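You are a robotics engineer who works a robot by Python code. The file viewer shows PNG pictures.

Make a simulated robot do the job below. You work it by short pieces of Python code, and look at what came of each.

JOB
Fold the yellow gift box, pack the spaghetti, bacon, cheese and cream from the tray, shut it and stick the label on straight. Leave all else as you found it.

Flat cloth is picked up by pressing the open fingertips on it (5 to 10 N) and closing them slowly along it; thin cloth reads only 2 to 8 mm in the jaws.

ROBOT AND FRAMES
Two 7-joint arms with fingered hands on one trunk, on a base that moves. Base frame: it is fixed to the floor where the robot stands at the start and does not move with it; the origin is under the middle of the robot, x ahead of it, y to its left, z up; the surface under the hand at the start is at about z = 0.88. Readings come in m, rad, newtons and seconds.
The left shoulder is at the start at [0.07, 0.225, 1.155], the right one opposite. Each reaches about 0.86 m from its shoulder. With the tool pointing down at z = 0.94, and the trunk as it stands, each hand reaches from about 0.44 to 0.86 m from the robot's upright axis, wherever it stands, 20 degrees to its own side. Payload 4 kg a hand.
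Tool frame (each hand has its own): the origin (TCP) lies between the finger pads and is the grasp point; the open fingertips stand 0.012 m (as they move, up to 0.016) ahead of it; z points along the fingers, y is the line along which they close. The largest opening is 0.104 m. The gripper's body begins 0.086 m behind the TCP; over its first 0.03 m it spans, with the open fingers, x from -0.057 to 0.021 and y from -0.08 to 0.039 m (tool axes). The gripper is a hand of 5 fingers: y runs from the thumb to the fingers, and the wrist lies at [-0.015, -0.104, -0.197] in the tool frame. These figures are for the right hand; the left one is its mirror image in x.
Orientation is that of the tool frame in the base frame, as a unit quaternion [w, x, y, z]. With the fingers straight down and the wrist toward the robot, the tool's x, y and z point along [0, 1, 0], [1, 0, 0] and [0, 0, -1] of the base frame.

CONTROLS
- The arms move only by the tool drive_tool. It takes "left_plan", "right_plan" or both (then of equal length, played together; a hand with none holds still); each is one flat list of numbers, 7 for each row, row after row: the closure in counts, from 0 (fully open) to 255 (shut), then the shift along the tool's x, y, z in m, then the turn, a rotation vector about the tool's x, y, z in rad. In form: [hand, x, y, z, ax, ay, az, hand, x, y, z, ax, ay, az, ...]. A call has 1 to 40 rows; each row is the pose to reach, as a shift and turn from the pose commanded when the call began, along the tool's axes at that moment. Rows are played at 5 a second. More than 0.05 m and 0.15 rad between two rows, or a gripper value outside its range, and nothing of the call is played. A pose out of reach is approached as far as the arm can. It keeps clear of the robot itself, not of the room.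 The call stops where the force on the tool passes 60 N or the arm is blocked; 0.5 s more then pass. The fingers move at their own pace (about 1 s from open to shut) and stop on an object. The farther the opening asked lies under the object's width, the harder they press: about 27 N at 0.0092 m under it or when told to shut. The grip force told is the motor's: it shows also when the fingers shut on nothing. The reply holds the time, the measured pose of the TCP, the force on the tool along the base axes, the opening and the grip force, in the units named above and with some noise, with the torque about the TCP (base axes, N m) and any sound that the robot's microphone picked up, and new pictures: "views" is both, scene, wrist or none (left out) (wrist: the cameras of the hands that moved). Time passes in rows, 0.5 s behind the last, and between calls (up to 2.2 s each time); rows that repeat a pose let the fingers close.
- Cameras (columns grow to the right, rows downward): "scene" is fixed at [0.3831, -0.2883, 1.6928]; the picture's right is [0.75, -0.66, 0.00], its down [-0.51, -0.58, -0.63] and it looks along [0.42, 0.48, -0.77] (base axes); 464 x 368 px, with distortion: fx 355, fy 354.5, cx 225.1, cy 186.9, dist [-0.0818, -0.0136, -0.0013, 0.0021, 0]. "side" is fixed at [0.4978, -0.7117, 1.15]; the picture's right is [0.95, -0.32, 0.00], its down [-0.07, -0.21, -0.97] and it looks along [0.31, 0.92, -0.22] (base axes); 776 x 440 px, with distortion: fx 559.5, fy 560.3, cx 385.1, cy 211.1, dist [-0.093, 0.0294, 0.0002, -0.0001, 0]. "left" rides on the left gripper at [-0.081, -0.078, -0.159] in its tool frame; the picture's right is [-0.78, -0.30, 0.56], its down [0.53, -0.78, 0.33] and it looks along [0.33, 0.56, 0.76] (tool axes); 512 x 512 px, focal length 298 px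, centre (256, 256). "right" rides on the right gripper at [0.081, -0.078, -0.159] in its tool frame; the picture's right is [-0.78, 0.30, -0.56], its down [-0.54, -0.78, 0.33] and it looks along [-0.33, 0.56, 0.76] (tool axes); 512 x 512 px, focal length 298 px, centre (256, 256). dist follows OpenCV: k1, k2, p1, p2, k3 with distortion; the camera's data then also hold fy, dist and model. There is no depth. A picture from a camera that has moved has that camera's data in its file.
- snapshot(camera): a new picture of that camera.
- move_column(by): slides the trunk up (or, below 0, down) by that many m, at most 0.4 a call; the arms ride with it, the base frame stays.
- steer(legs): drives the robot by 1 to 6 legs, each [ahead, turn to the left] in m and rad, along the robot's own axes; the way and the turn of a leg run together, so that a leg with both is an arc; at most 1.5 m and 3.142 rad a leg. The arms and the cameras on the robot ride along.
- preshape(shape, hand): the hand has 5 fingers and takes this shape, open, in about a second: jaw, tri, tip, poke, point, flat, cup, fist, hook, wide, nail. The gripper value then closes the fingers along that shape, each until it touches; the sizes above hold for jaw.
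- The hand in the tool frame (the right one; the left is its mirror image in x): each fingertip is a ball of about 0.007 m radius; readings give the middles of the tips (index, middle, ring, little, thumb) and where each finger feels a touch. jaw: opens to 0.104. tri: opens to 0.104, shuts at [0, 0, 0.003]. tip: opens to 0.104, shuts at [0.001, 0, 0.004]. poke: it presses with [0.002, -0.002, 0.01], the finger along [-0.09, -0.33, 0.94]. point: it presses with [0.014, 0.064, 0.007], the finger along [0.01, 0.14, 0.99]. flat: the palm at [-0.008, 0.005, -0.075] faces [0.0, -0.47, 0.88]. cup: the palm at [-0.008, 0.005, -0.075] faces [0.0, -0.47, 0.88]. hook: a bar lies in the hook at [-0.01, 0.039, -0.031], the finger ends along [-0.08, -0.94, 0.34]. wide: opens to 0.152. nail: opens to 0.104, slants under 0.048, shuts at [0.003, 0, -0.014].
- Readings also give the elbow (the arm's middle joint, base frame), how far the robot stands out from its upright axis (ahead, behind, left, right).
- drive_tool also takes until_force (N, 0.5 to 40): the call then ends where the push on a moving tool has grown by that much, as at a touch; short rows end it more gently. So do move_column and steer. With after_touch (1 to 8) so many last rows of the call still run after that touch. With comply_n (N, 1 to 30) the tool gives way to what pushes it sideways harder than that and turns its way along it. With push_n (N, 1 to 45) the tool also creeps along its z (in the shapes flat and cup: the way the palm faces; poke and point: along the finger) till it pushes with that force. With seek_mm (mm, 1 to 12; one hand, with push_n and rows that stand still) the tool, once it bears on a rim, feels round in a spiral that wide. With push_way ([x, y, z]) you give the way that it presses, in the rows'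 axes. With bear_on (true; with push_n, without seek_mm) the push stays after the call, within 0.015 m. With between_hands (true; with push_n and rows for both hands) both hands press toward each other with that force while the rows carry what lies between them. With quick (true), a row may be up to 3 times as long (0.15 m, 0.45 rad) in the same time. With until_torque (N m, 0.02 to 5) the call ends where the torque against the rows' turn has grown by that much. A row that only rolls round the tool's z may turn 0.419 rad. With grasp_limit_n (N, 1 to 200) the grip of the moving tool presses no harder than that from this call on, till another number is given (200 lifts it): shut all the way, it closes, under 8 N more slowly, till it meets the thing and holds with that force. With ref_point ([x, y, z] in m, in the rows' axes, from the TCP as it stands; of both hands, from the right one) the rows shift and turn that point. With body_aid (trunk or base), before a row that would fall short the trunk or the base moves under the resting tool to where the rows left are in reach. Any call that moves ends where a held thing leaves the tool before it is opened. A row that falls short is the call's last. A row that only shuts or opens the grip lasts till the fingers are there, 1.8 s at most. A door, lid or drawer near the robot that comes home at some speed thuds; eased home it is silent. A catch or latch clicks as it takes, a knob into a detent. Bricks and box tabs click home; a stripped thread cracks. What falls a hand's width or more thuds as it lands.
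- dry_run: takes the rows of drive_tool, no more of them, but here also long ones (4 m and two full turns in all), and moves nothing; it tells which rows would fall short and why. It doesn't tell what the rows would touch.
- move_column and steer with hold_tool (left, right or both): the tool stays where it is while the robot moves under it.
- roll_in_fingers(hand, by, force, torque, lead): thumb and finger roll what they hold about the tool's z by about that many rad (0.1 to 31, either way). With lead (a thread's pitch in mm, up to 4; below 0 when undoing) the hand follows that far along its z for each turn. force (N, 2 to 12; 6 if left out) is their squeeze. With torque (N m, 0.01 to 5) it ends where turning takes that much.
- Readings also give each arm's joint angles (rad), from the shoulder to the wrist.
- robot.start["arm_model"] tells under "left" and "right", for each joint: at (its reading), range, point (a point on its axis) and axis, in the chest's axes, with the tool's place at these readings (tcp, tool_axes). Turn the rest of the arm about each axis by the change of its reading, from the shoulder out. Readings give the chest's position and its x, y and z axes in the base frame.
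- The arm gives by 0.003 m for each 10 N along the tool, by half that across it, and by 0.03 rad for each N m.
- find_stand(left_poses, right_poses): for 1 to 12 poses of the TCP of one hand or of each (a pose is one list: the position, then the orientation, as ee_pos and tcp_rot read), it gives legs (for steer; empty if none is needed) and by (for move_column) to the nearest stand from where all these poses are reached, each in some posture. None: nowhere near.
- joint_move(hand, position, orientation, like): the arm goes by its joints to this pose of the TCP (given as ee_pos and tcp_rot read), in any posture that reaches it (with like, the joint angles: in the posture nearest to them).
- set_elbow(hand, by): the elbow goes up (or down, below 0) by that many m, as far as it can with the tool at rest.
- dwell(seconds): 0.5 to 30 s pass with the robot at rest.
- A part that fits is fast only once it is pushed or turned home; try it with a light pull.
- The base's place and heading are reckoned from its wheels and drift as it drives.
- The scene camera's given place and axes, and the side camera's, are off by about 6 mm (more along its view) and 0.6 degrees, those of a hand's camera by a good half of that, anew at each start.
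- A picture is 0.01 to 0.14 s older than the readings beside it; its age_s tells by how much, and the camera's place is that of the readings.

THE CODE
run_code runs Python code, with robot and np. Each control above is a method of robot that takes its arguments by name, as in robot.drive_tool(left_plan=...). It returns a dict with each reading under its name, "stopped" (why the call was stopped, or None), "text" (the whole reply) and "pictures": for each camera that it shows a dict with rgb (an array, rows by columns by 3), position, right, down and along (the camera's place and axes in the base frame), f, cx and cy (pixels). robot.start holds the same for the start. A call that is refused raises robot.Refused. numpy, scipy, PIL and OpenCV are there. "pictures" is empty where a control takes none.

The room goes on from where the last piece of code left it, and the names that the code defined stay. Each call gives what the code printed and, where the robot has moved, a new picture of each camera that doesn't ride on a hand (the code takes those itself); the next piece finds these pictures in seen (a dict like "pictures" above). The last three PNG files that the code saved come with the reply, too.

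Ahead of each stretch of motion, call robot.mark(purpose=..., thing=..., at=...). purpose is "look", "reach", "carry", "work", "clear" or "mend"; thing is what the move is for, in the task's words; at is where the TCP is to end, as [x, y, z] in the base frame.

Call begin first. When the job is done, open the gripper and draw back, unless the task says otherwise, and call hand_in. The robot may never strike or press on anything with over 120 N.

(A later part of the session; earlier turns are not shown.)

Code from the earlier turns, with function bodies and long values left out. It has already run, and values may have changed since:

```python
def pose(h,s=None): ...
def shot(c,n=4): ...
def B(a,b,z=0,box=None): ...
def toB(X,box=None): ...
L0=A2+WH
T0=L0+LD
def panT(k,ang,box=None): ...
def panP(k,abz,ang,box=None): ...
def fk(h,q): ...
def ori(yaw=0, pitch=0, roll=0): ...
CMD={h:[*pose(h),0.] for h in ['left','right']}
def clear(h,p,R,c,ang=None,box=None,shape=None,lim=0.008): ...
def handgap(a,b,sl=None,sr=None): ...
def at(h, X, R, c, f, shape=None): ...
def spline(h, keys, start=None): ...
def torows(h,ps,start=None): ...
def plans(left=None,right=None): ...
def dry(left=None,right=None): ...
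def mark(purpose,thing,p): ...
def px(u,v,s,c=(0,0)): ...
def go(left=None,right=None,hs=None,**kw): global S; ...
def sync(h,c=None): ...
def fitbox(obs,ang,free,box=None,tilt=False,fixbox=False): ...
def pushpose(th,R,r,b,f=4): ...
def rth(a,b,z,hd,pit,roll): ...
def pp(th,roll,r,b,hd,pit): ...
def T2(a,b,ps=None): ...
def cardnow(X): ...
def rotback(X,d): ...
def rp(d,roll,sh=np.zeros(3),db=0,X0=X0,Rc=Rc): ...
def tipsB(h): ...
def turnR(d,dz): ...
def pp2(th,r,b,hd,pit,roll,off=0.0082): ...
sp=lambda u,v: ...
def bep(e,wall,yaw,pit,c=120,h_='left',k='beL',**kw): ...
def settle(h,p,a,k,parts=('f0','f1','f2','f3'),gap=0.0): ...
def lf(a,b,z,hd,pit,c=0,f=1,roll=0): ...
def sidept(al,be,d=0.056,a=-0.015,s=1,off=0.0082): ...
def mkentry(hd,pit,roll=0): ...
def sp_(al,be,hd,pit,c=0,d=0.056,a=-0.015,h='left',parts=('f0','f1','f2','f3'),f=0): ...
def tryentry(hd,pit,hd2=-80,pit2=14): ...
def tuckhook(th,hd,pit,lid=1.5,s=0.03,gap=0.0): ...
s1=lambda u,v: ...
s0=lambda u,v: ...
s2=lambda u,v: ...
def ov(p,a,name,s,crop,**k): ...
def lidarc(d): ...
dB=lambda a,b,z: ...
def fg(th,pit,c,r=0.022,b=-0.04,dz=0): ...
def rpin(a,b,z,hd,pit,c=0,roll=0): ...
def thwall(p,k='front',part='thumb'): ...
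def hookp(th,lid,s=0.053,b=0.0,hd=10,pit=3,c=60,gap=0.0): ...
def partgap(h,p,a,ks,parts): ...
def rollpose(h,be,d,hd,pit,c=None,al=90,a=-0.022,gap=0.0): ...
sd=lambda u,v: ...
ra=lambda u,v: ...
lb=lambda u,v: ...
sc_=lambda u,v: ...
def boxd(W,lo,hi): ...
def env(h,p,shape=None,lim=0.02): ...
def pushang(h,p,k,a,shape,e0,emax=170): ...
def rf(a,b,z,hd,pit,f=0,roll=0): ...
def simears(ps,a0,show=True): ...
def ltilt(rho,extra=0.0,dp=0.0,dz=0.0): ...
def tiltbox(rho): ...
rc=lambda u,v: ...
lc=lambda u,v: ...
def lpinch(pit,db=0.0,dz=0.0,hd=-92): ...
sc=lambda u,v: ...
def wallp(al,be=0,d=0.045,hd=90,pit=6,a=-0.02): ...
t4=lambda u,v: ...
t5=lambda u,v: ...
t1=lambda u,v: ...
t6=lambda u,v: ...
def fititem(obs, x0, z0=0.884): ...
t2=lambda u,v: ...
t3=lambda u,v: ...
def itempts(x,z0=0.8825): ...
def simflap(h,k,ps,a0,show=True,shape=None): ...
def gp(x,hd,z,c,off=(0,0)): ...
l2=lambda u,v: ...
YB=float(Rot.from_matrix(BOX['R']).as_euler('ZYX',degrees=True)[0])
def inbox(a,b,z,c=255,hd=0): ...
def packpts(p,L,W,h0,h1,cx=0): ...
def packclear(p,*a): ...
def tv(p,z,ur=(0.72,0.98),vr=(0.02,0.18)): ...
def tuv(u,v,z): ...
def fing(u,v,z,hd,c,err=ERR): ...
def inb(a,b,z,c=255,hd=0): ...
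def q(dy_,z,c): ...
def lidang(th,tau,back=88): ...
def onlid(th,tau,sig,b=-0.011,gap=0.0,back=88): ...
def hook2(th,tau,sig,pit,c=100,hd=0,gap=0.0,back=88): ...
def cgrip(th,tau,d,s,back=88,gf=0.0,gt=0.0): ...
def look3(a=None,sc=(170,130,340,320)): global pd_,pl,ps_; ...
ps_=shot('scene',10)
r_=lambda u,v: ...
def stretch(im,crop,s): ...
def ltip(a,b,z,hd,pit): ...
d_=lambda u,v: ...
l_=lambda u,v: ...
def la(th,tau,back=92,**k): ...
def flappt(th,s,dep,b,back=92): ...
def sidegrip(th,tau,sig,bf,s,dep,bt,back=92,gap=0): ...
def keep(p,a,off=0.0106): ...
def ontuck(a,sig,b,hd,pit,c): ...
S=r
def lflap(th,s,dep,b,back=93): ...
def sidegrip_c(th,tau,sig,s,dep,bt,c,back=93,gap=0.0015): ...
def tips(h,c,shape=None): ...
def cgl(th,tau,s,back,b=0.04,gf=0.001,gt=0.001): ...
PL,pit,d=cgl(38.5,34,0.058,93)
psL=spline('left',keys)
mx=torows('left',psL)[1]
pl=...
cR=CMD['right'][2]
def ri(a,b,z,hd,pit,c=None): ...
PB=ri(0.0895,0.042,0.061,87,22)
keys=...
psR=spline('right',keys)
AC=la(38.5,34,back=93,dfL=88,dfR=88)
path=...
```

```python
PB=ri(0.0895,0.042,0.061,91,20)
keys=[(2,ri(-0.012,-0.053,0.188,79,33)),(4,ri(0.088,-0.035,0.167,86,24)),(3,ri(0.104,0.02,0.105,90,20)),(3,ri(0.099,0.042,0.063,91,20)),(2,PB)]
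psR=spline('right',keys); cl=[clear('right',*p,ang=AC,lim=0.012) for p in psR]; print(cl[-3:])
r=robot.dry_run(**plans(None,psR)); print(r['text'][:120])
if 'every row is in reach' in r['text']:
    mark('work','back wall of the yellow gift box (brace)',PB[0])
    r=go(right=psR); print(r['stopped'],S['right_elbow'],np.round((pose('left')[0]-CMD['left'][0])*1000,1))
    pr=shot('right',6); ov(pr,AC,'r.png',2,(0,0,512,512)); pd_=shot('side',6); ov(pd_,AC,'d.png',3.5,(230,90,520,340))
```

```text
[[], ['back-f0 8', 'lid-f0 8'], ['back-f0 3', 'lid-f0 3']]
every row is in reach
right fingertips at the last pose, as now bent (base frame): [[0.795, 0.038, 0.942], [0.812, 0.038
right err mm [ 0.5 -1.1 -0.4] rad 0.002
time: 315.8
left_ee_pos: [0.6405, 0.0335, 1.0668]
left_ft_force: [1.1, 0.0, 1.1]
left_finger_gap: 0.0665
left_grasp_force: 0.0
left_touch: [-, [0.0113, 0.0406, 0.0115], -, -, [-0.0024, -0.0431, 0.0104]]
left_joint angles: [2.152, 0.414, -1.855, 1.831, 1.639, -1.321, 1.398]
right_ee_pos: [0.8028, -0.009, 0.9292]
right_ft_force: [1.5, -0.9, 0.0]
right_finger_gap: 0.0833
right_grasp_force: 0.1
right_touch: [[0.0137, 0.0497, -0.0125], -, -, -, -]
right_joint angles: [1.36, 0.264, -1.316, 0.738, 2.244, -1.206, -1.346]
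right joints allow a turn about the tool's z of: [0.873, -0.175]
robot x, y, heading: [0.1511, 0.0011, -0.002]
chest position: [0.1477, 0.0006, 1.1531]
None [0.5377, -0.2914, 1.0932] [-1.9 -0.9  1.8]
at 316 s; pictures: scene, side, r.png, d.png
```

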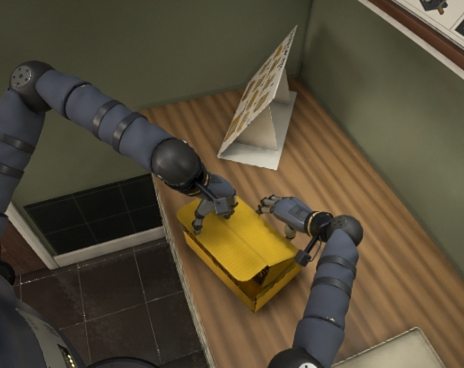

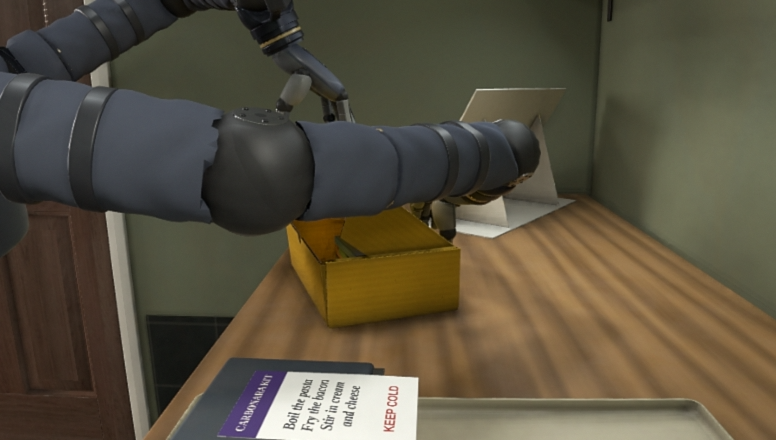

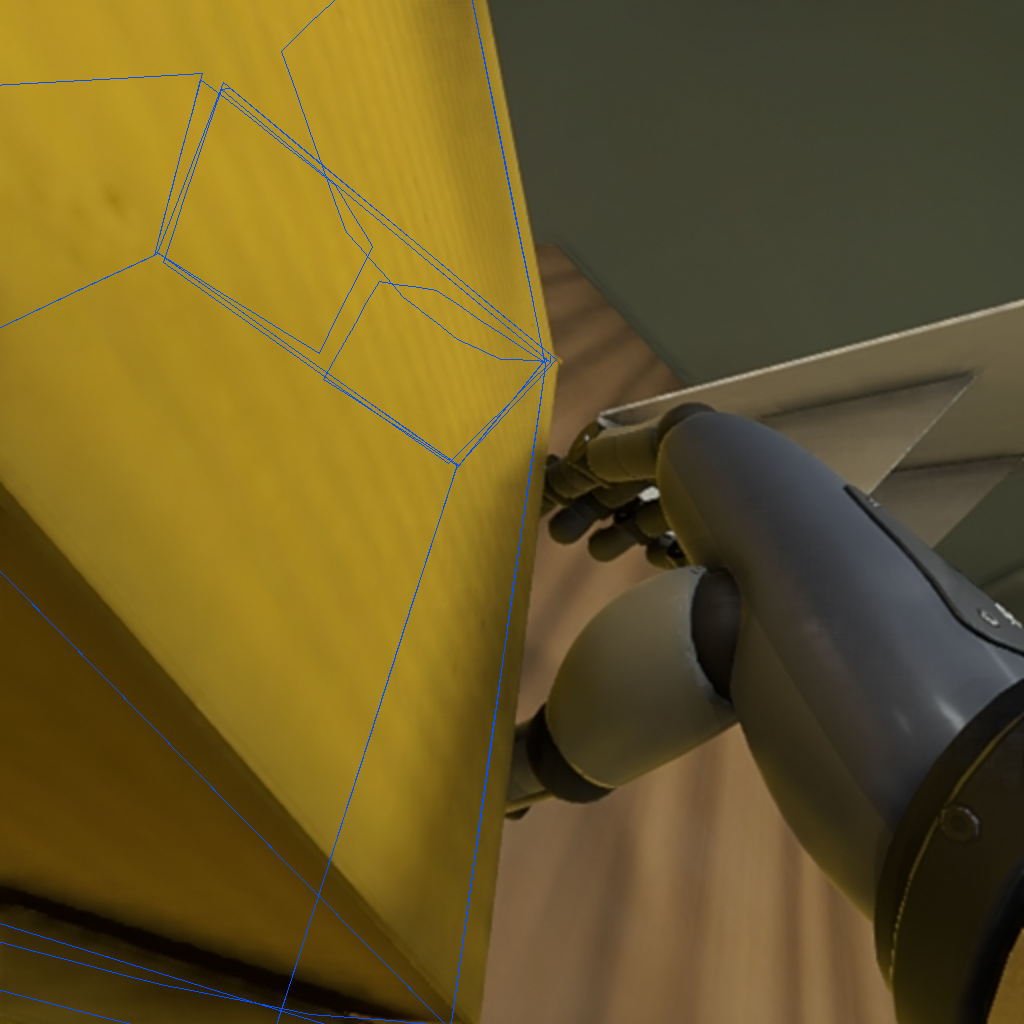

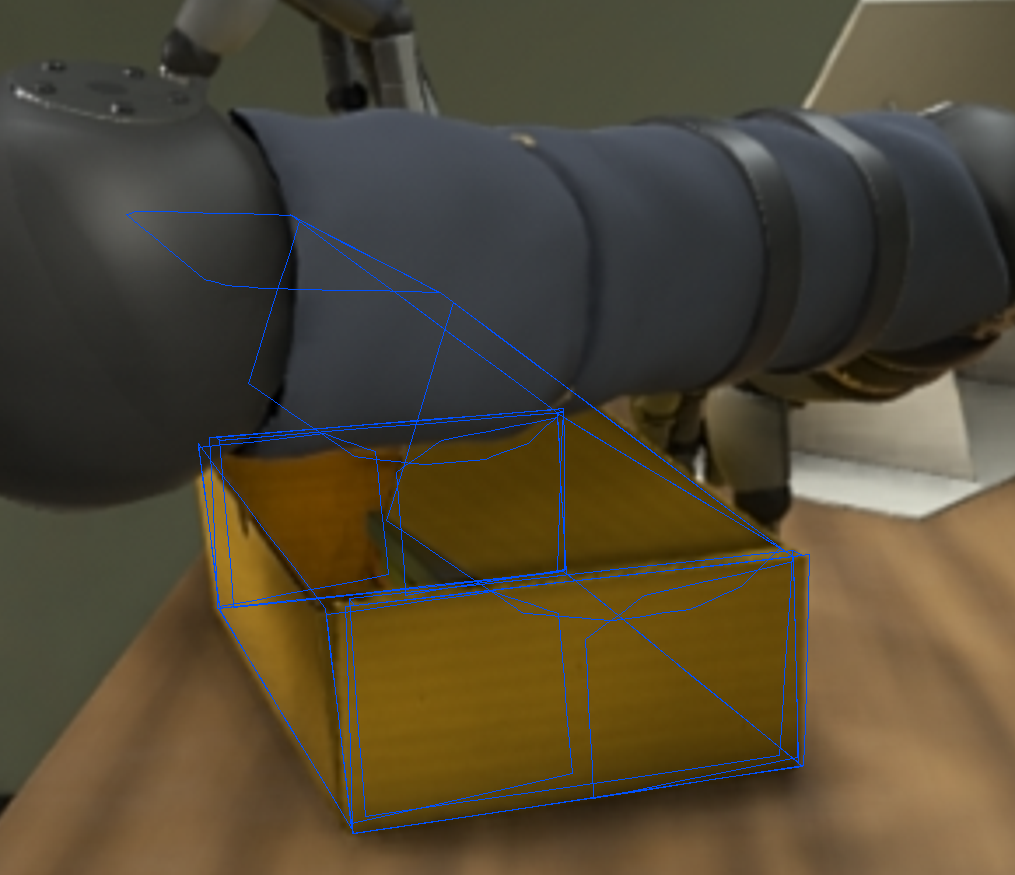

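```python
keys=[(n,cgl(*k)[0]) for n,k in zip((2,3,3,3),path[:4])]
psL=spline('left',keys); print(torows('left',psL)[1])
mark('work','tuck flap of the lid',psL[-1][0])
r=go(left=psL); print(r['stopped'])
AC=la(26,75,back=91,dfL=88,dfR=88)
def look4(AC):
    global pr,pl,ps_,pd_
    pl=shot('left',6); ov(pl,AC,'l.png',2,(0,0,512,512)); pd_=shot('side',6); ov(pd_,AC,'d.png',3.5,(230,90,520,340)); ps_=shot('scene',6); ov(ps_,AC,'s.png',6,(170,170,330,320))
look4(AC)
```

```text
[0.00964625 0.07743501]
left err mm [-2.3 -0.3  2.9] rad 0.005
time: 318.5
left_ee_pos: [0.6369, 0.034, 1.0147]
left_ft_force: [-2.4, 0.9, 2.2]
left_finger_gap: 0.0651
left_grasp_force: 0.0
left_touch: [-, -, -, -, [-0.0028, -0.0461, 0.0108]]
left_joint angles: [2.136, 0.328, -2.065, 2.269, 0.826, -1.424, 2.121]
right_ee_pos: [0.8026, -0.0092, 0.9291]
right_ft_force: [1.8, -0.3, -0.6]
right_finger_gap: 0.0819
right_grasp_force: 0.0
right_touch: [[0.014, 0.0501, -0.0127], -, -, -, -]
right_joint angles: [1.36, 0.264, -1.318, 0.738, 2.244, -1.208, -1.344]
left joints allow a turn about the tool's z of: [1.222, -1.222]
robot x, y, heading: [0.1511, 0.0011, -0.002]
chest position: [0.1489, -0.0011, 1.1528]
None
at 318 s; pictures: scene, side, l.png, d.png, s.png
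```

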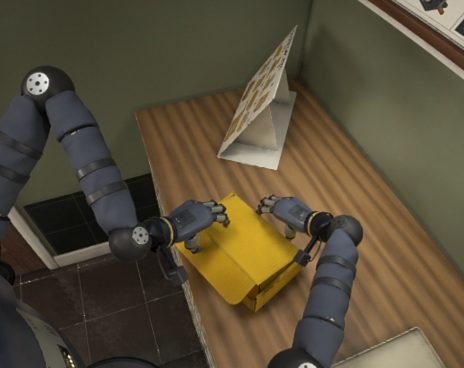

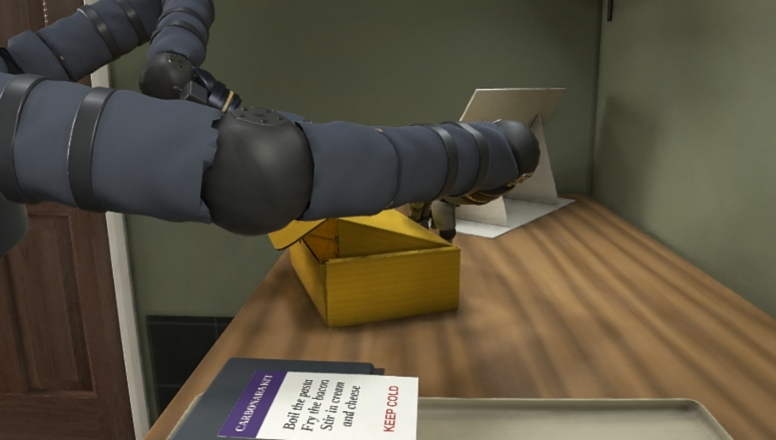

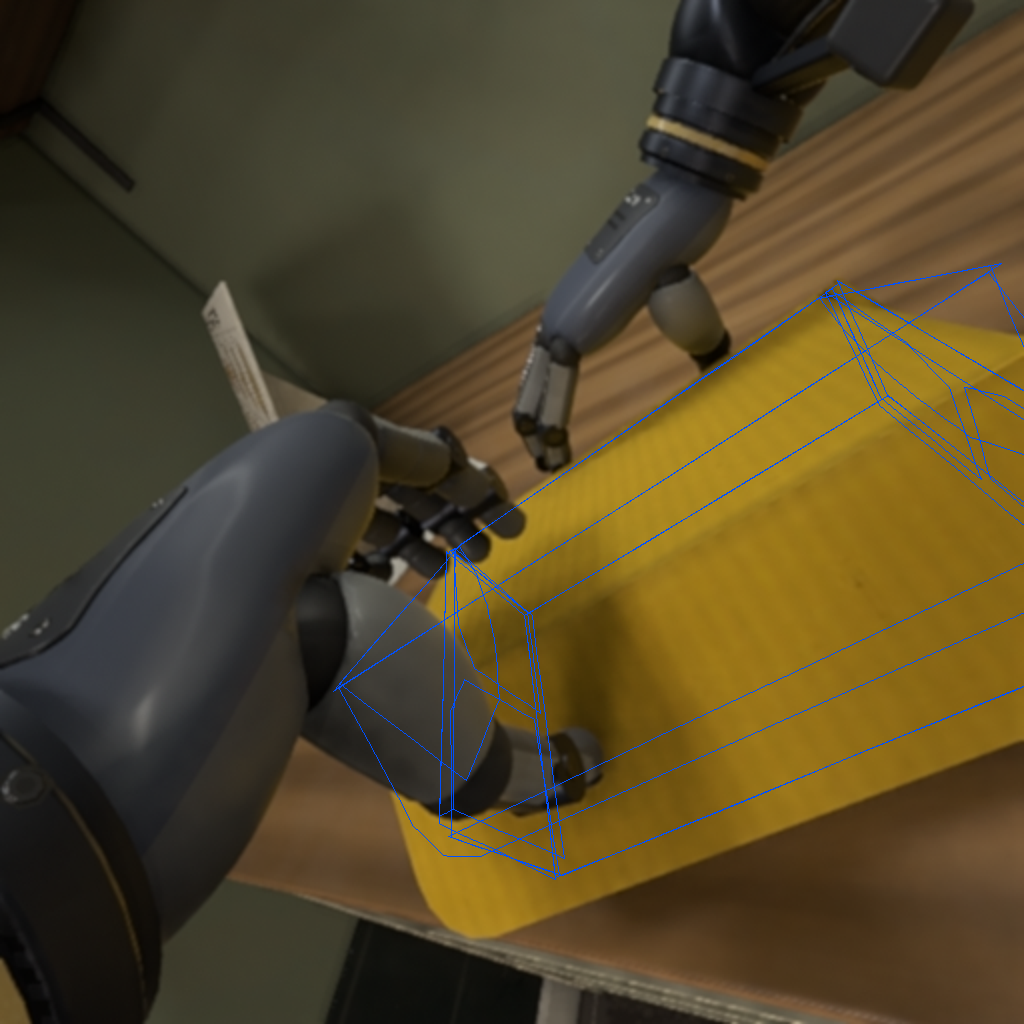

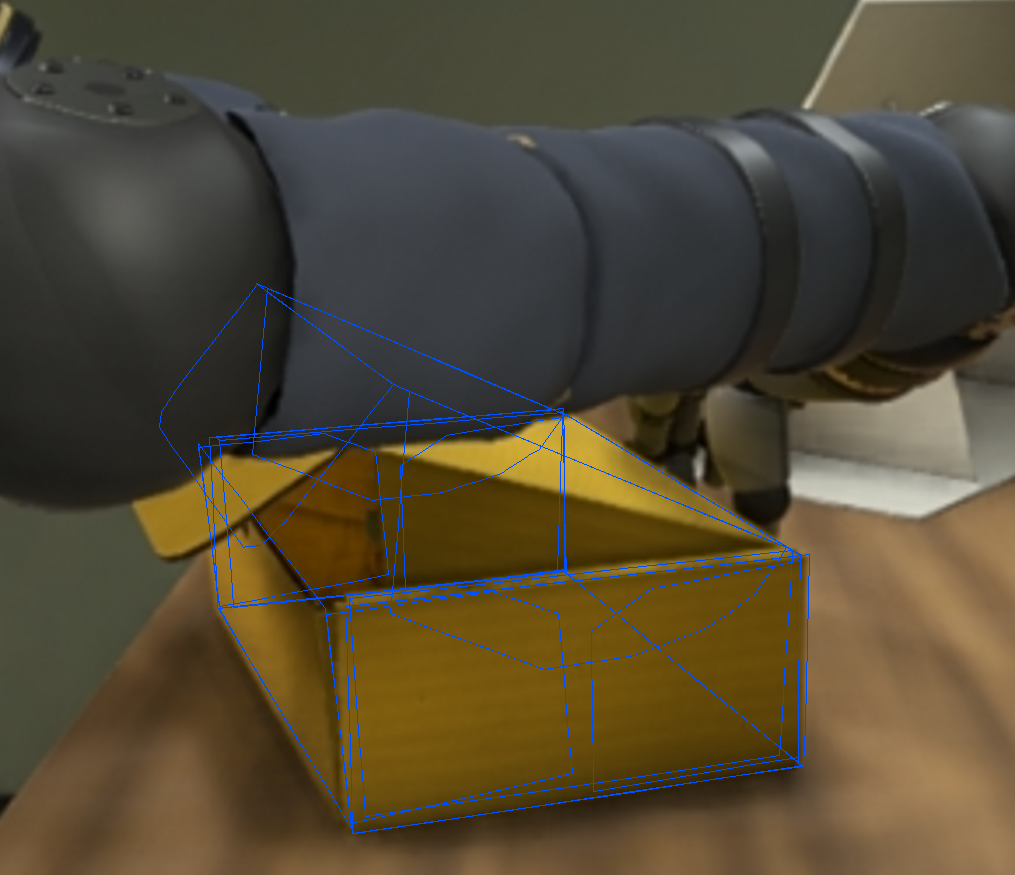

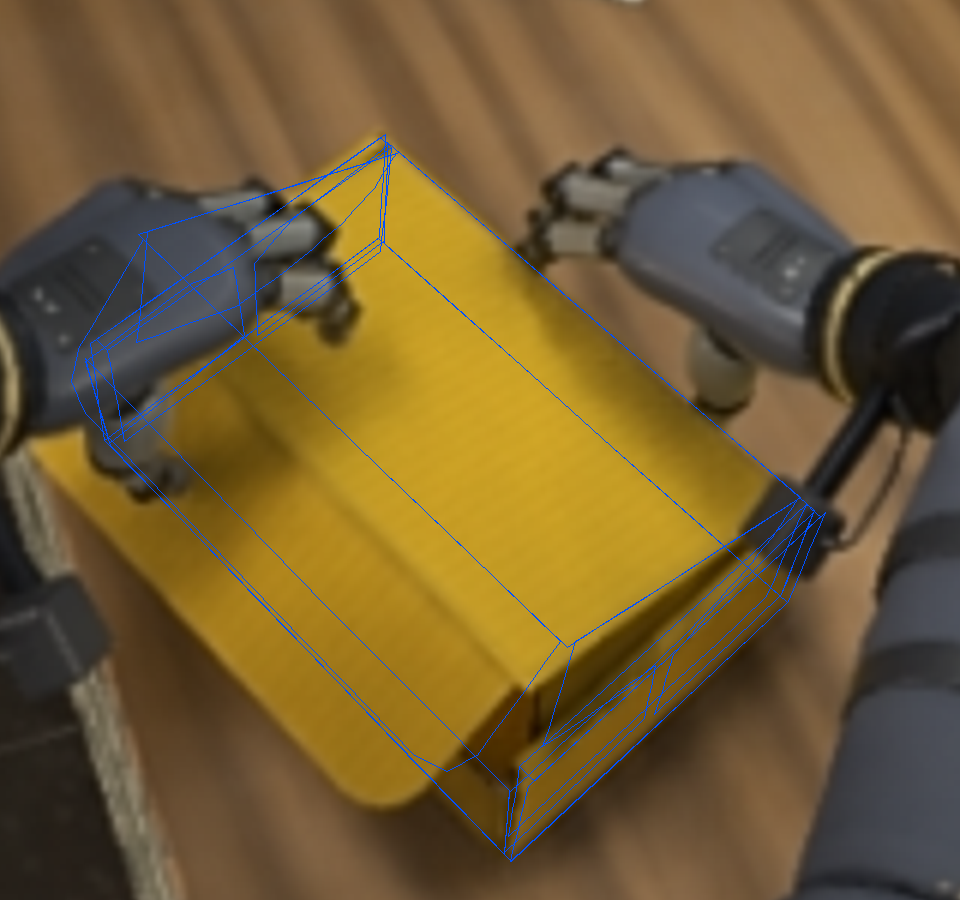

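```python
r=robot.dwell(seconds=1.5); S=r
print([l for l in r['text'].split('\n') if 'force' in l or 'touch' in l or 'torque' in l or 'fingertips' in l])
pl=shot('left',8); pd_=shot('side',8); ps_=shot('scene',8)
s_=lambda u,v:px(u,v,6,(170,170)); d_=lambda u,v:px(u,v,3.5,(230,90)); l_=lambda u,v:px(u,v,2)
tipl=((0.3875,0.093),(0.3875,-0.093)); crl=((T0,0.11),(T0,-0.11))
obs=[(ps_,'lid',(T0,-0.114,0),s_(530,690)),(ps_,'tuck',tipl,s_(200,632)),(ps_,'tuck',tipl,s_(330,777)),(pl,'tuck',tipl,l_(600,900)),(pl,'tuck',tipl,l_(1000,745)),
     (pd_,'tuck',tipl,d_(143,530)),(pd_,'lid',((L0,-0.114),(T0,-0.114)),d_(500,485)),(pd_,'lid',((L0,-0.114),(T0,-0.114)),d_(700,532)),(pl,'lid',((L0,-0.114),(T0,-0.114)),l_(1000,331)),(pl,'lid',((L0,-0.114),(L0,0.114)),l_(650,415))]
b_,AJ=fitbox(obs,la(17,52,91,dfL=88,dfR=88),['back','lid','tuck'],fixbox=True); th=180-AJ['back']-AJ['lid']; print('theta',th,'psi',AJ['tuck']-th)
p,R=pose('left'); T=np.array(S['left_fingertips'])@R.T+p; Rt,tt=panT('tuck',AJ); print(np.round((T-tt)@Rt-[T0,0,0],4))
ov(pl,AJ,'l.png',2,(0,0,512,512)); ov(ps_,AJ,'s.png',6,(170,170,330,320))
```

```text
['left_ft_force: [-2.6, 0.0, 1.0]', 'left_mean force: [-2.42, -0.09, 1.56]', 'left_torque: [0.0, 0.13, -0.01]', 'left_grasp_force: 0.1', 'left_fingertips: [[-0.0062, 0.039, 0.0048], [0.0109, 0.0392, 0.0039], [0.0275, 0.0401, -0.0002], [0.0433, 0.0435, -0.0122], [-0.0002, -0.0397, 0.0039]]', 'left_touch: [-, -, -, -, [-0.003, -0.0429, 0.0118]]', 'right_ft_force: [2.0, -0.1, 0.1]', 'right_mean force: [1.7, -0.1, -0.06]', 'right_torque: [-0.03, 0.03, -0.09]', 'right_grasp_force: 0.1', 'right_fingertips: [[0.0063, 0.0479, 0.0048], [-0.0102, 0.0479, 0.0035], [-0.0279, 0.0477, 0.0003], [-0.0435, 0.0487, -0.0148], [-0.0002, -0.0488, 0.0027]]', 'right_touch: [[0.0141, 0.0501,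 -0.0132], -, -, -, -]']
o [0.7059, -0.0049, 0.882] zyx [0.64, 0.0, 0.0] {'back': 92.8, 'lid': 68.9, 'tuck': 52.5} res [1.7, 0.2, 0.7, 1.4, -0.4, -1.3, 2.1, -0.9, -0.5, -1.1, 1.2]
theta 18.25401337927046 psi 34.23048133507818
[[-0.043   0.0335  0.0092]
 [-0.0434  0.0506  0.0085]
 [-0.0453  0.0672  0.0047]
 [-0.0512  0.083  -0.0062]
 [ 0.0335  0.0397 -0.0089]]
at 320 s; pictures: scene, side, l.png, s.png
```

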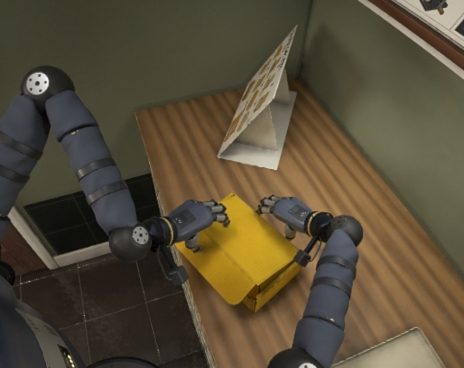

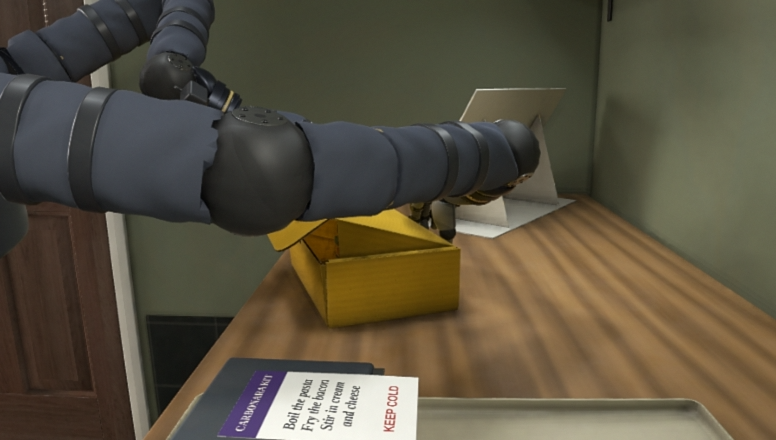

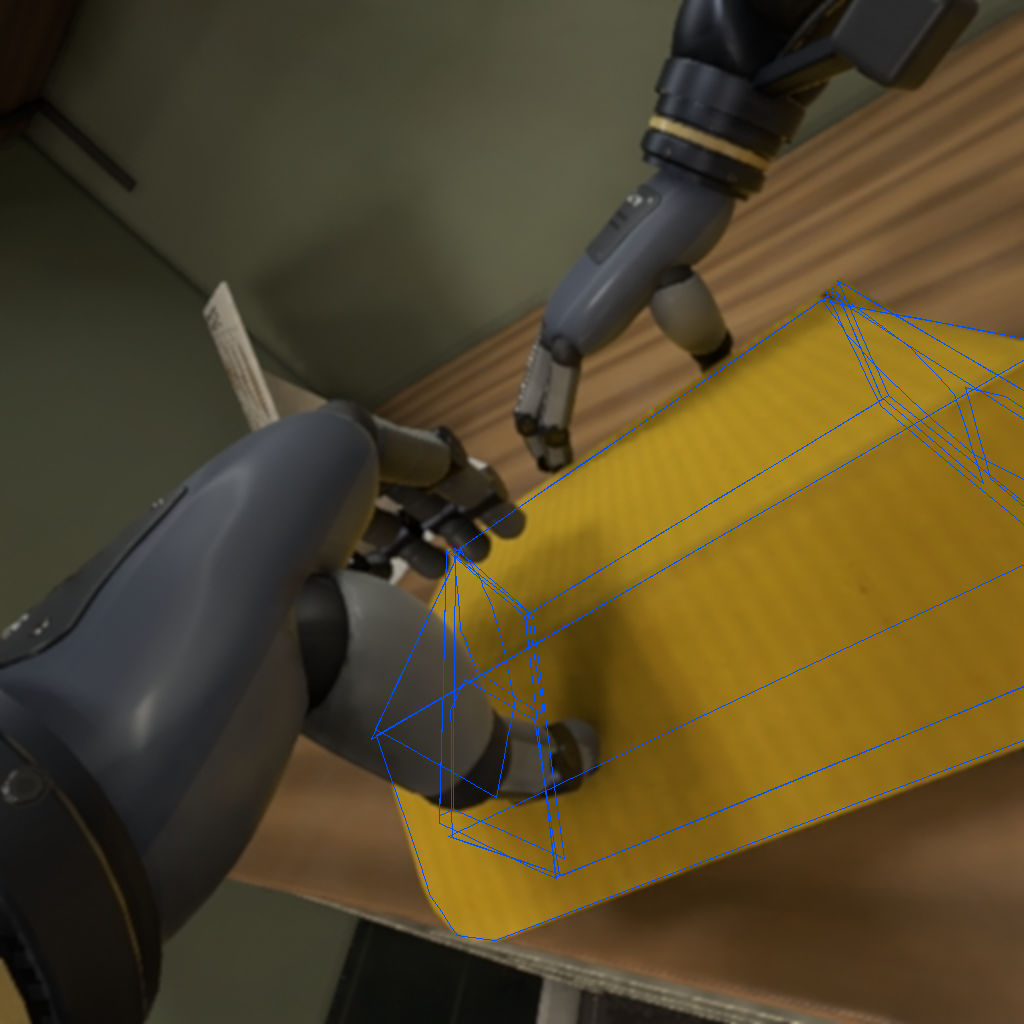

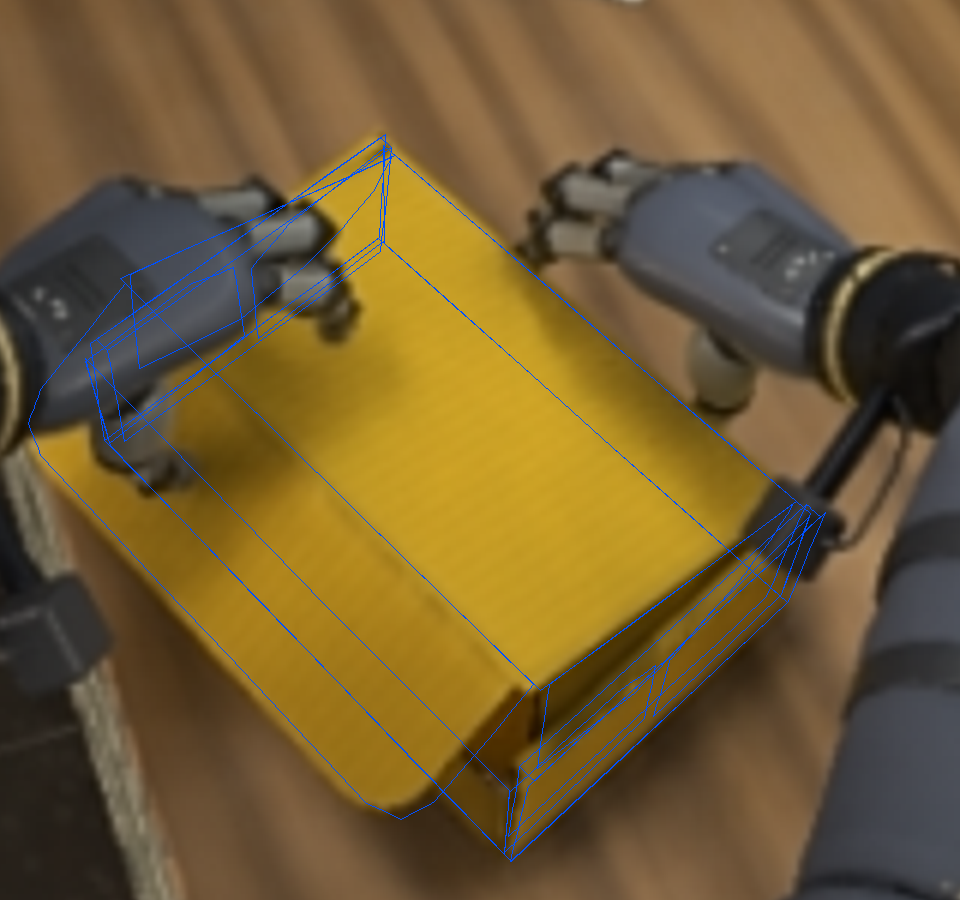

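```python
CL=110; tL=tips('left',CL); DL=np.linalg.norm((tL[1]-tL[4])[1:]); print(DL)
BK=92.8
def kk(th,tau,s,gf=0.005,gt=-0.002): return cgl(th,tau,s,BK,gf=gf,gt=gt)
K=[(18,43,0.046),(17.5,43,0.059),(17,55,0.059),(16,68,0.058),(16.5,79,0.058)]
keys=[]
for n,k in zip((3,2,2,2,2),K):
    p,pit,d=kk(*k); a=la(k[0],k[1],BK,dfL=88,dfR=88); keys.append((n,p))
    print(k,'pit %.0f d %.3f'%(pit,d),np.round(toB(p[0]+p[1]@tL[4]),3),clear('left',*p,ang=a,lim=0.012),handgap(p,PB)[0])
psL=spline('left',keys); print(torows('left',psL)[1])
for k in [(22,87,0.058),(29,92,0.057),(32,101,0.056),(26,102,0.05)]:
    p,pit,d=kk(*k); a=la(k[0],k[1],BK,dfL=88,dfR=88); print(k,'pit %.0f d %.3f'%(pit,d),np.round(toB(p[0]+p[1]@tL[4]),3),clear('left',*p,ang=a,lim=0.012),handgap(p,PB)[0])
print(np.round([toB(p[0]+p[1]@tips('left',p[2])[4])[[0,2]] for p in [CMD['left']]+psL],3).tolist())
```

```text
0.1001163723325306
(18, 43, 0.046) pit 7 d 0.054 [-0.116  0.04   0.112] ['lid-f1 6', 'tuck-thumb -1'] 0.091
(17.5, 43, 0.059) pit 13 d 0.040 [-0.128  0.04   0.105] ['lid-f1 6', 'tuck-thumb -1'] 0.105
(17, 55, 0.059) pit 20 d 0.042 [-0.123  0.04   0.092] ['lid-f1 6', 'tuck-thumb -1'] 0.103
(16, 68, 0.058) pit 25 d 0.048 [-0.114  0.04   0.079] ['lid-f1 6', 'tuck-thumb -1'] 0.098
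(16.5, 79, 0.058) pit 28 d 0.055 [-0.105  0.04   0.073] ['front-thumb 10', 'lid-f1 6', 'tuck-thumb -1'] 0.091
[0.00669255 0.11490986]
(22, 87, 0.058) pit 24 d 0.061 [-0.098  0.04   0.086] ['front-thumb 6', 'lid-f1 6', 'tuck-thumb -1'] 0.082
(29, 92, 0.057) pit 17 d 0.066 [-0.091  0.04   0.105] ['lid-f1 6', 'tuck-thumb -1'] 0.073
(32, 101, 0.056) pit 13 d 0.076 [-0.082  0.04   0.11 ] ['lid-f1 6', 'tuck-thumb -1'] 0.062
(26, 102, 0.05) pit 15 d 0.081 [-0.082  0.04   0.099] ['lid-f1 6', 'tuck-thumb -1'] 0.06
[[-0.102, 0.113], [-0.107, 0.112], [-0.113, 0.112], [-0.116, 0.112], [-0.122, 0.109], [-0.128, 0.105], [-0.126, 0.099], [-0.123, 0.092], [-0.119, 0.084], [-0.114, 0.079], [-0.109, 0.075], [-0.105, 0.073]]
at 320 s; pictures: none, as the robot has not moved
```

```python
mark('work','tuck flap of the lid',psL[-1][0])
r=go(left=psL); print(r['stopped'])
AC=la(16.5,79,back=BK,dfL=88,dfR=88); look4(AC)
```

```text
left err mm [-2.2 -2.1  3.4] rad 0.007
time: 322.7
left_ee_pos: [0.641, 0.0323, 0.9842]
left_ft_force: [-2.6, -0.8, 0.3]
left_finger_gap: 0.0847
left_grasp_force: 0.1
left_touch: [-, -, -, -, [0.0012, -0.0507, 0.0081]]
left_joint angles: [2.054, 0.248, -2.173, 2.293, 0.611, -1.534, 2.278]
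right_ee_pos: [0.8024, -0.0091, 0.9292]
right_ft_force: [1.9, -0.6, -1.1]
right_finger_gap: 0.0823
right_grasp_force: 0.0
right_touch: [[0.0144, 0.0501, -0.013], -, -, -, -]
right_joint angles: [1.36, 0.264, -1.318, 0.738, 2.244, -1.208, -1.344]
left joints allow a turn about the tool's z of: [1.571, -1.047]
robot x, y, heading: [0.1511, 0.0011, -0.002]
chest position: [0.1488, -0.001, 1.153]
None
at 323 s; pictures: scene, side, l.png, d.png, s.png
```

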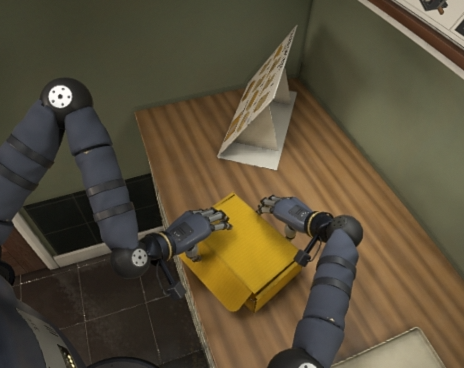

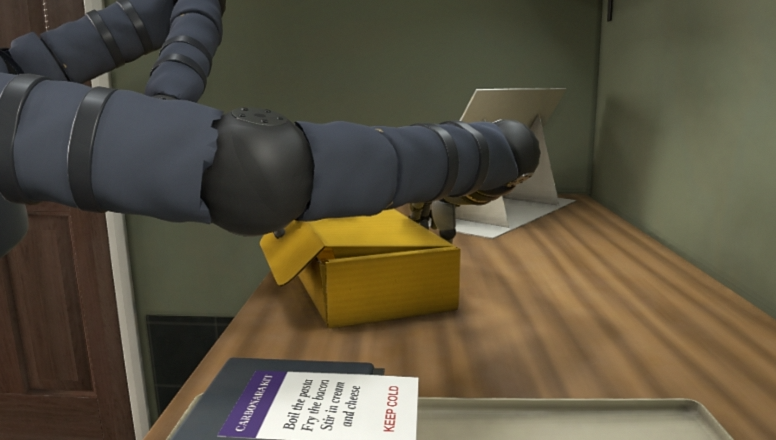

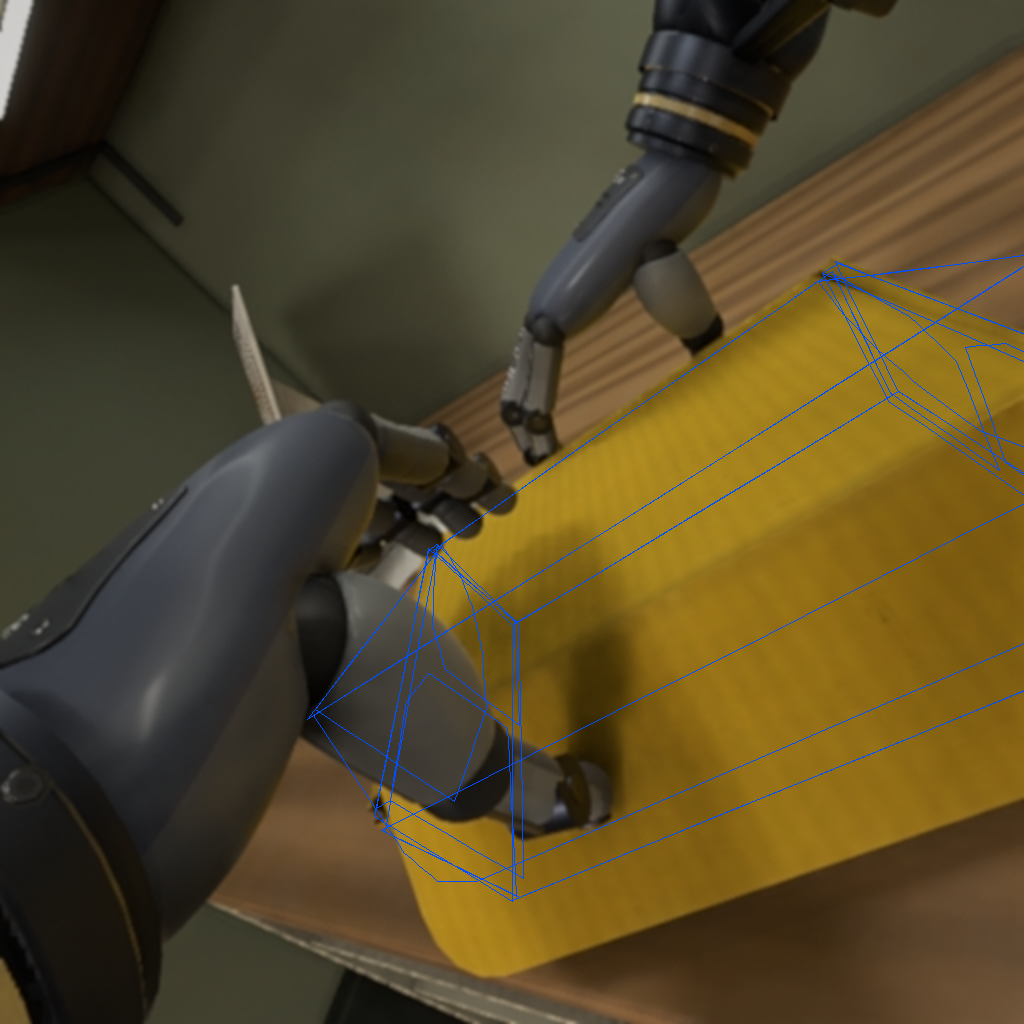

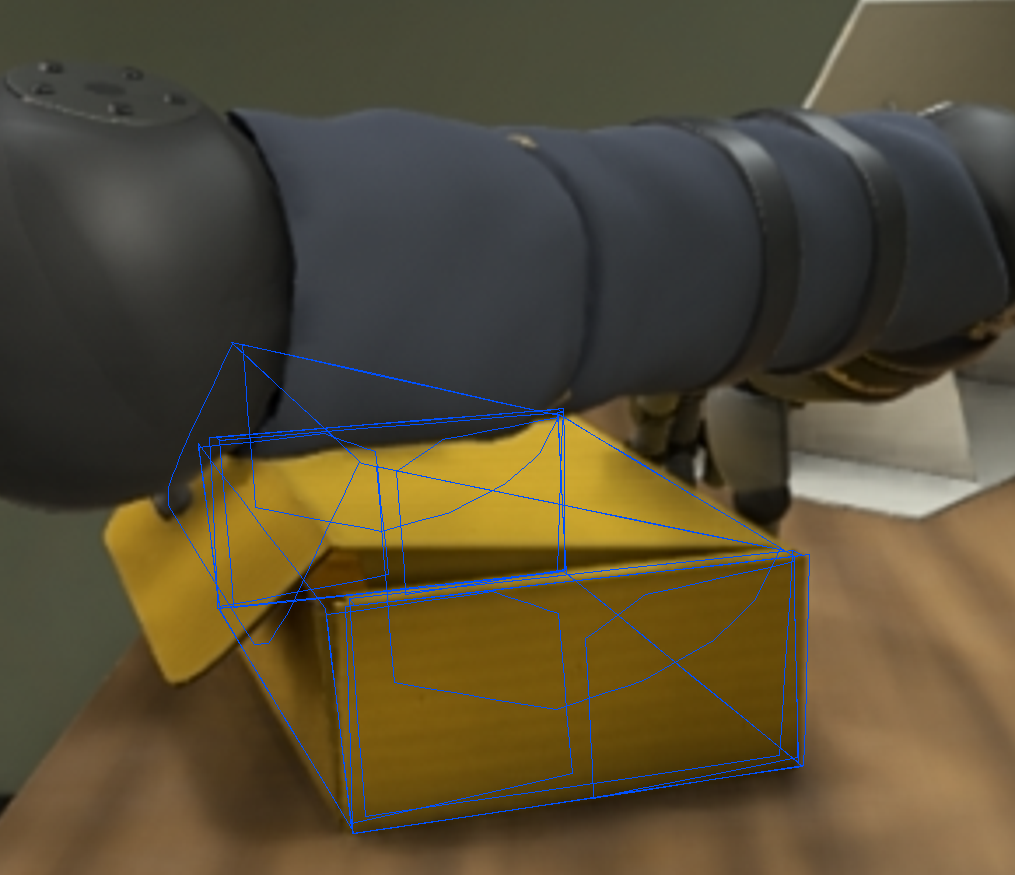

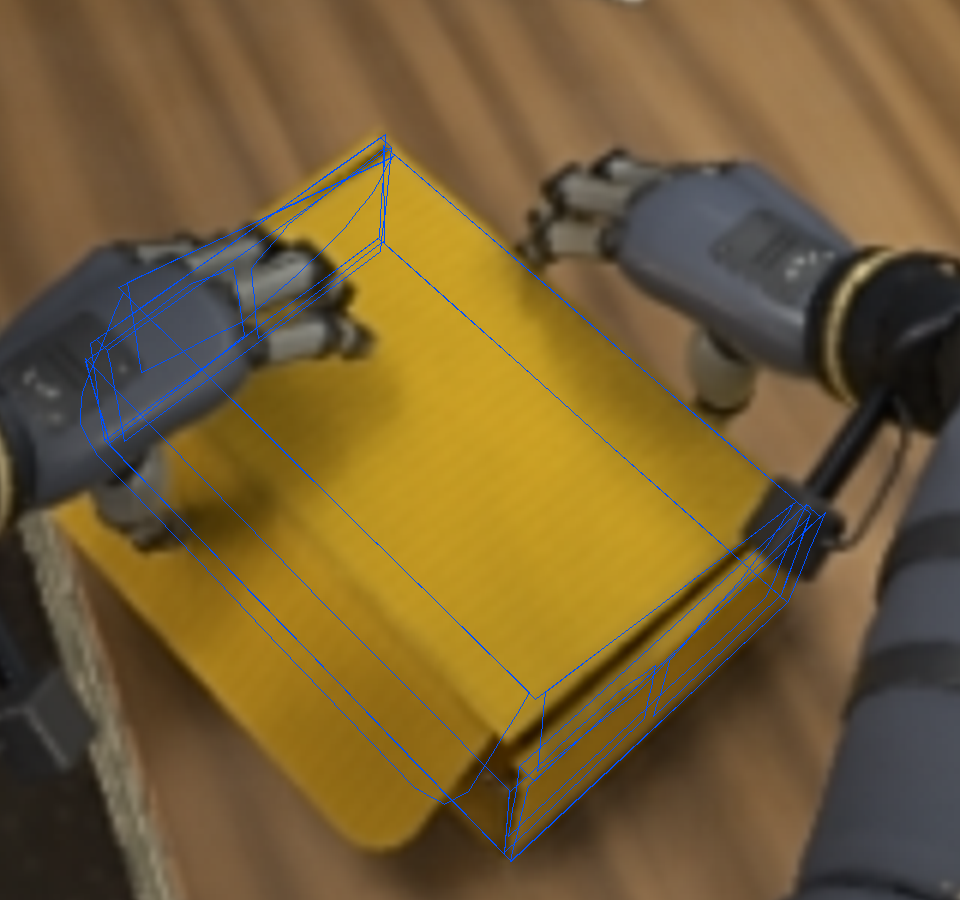

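```python
r=robot.dwell(seconds=2); S=r
print([l for l in r['text'].split('\n') if 'force' in l or 'touch' in l or 'torque' in l or 'fingertips' in l])
pl=shot('left',8); pd_=shot('side',8); ps_=shot('scene',8)
obs=[(ps_,'lid',(T0,-0.114,0),s_(505,745)),(ps_,'tuck',tipl,s_(200,675)),(ps_,'tuck',tipl,s_(330,815)),(pl,'tuck',tipl,l_(600,944)),(pl,'tuck',tipl,l_(1000,806)),
     (pd_,'tuck',tipl,d_(135,610)),(pd_,'lid',((L0,-0.114),(T0,-0.114)),d_(400,548)),(pd_,'lid',((L0,-0.114),(T0,-0.114)),d_(700,549)),(pl,'lid',((L0,-0.114),(L0,0.114)),l_(650,395))]
b_,AJ=fitbox(obs,la(6,52,92,dfL=88,dfR=88),['back','lid','tuck'],fixbox=True); th=180-AJ['back']-AJ['lid']; print('theta',th,'psi',AJ['tuck']-th)
p,R=pose('left'); T=np.array(S['left_fingertips'])@R.T+p; Rt,tt=panT('tuck',AJ); print(np.round((T-tt)@Rt-[T0,0,0],4)); print(np.round(toB(T),4))
ov(pl,AJ,'l.png',2,(0,0,512,512)); ov(pd_,AJ,'d.png',6,(245,200,400,335))
```

```text
['left_ft_force: [-2.3, 0.3, 0.8]', 'left_mean force: [-2.87, 0.2, 1.18]', 'left_torque: [0.04, 0.15, -0.05]', 'left_grasp_force: 0.0', 'left_fingertips: [[-0.0059, 0.0497, 0.0039], [0.0111, 0.0505, 0.0044], [0.0272, 0.0516, 0.0017], [0.0426, 0.0512, -0.0158], [0.0005, -0.0503, 0.0031]]', 'left_touch: [-, -, -, -, [-0.0002, -0.0487, 0.0087]]', 'right_ft_force: [1.1, 0.1, -0.1]', 'right_mean force: [1.67, -0.24, -0.2]', 'right_torque: [-0.01, 0.08, -0.06]', 'right_grasp_force: 0.1', 'right_fingertips: [[0.0057, 0.0472, 0.0045], [-0.0102, 0.0479, 0.0035], [-0.0279, 0.0477, 0.0003], [-0.0435, 0.0487, -0.0148], [-0.0002, -0.0488, 0.0027]]', 'right_touch: [[0.0148, 0.05, -0.0132], -, -, -, -]']
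o [0.7059, -0.0049, 0.882] zyx [0.64, 0.0, 0.0] {'back': 92.0, 'lid': 81.6, 'tuck': 49.1} res [2.5, -1.2, 1.2, 1.2, -1.8, -0.8, 2.8, -0.5, 0.1, 1.1]
theta 6.4544309274998 psi 42.66960141830529
[[-0.0616  0.032   0.0196]
 [-0.0623  0.049   0.0204]
 [-0.0641  0.0651  0.0181]
 [-0.0682  0.0805  0.0011]
 [ 0.0349  0.0389 -0.0063]]
[[-0.0186  0.032   0.1219]
 [-0.0175  0.049   0.1219]
 [-0.0178  0.0651  0.1248]
 [-0.0263  0.0805  0.14  ]
 [-0.1071  0.0389  0.0756]]
at 325 s; pictures: scene, side, l.png, d.png
```

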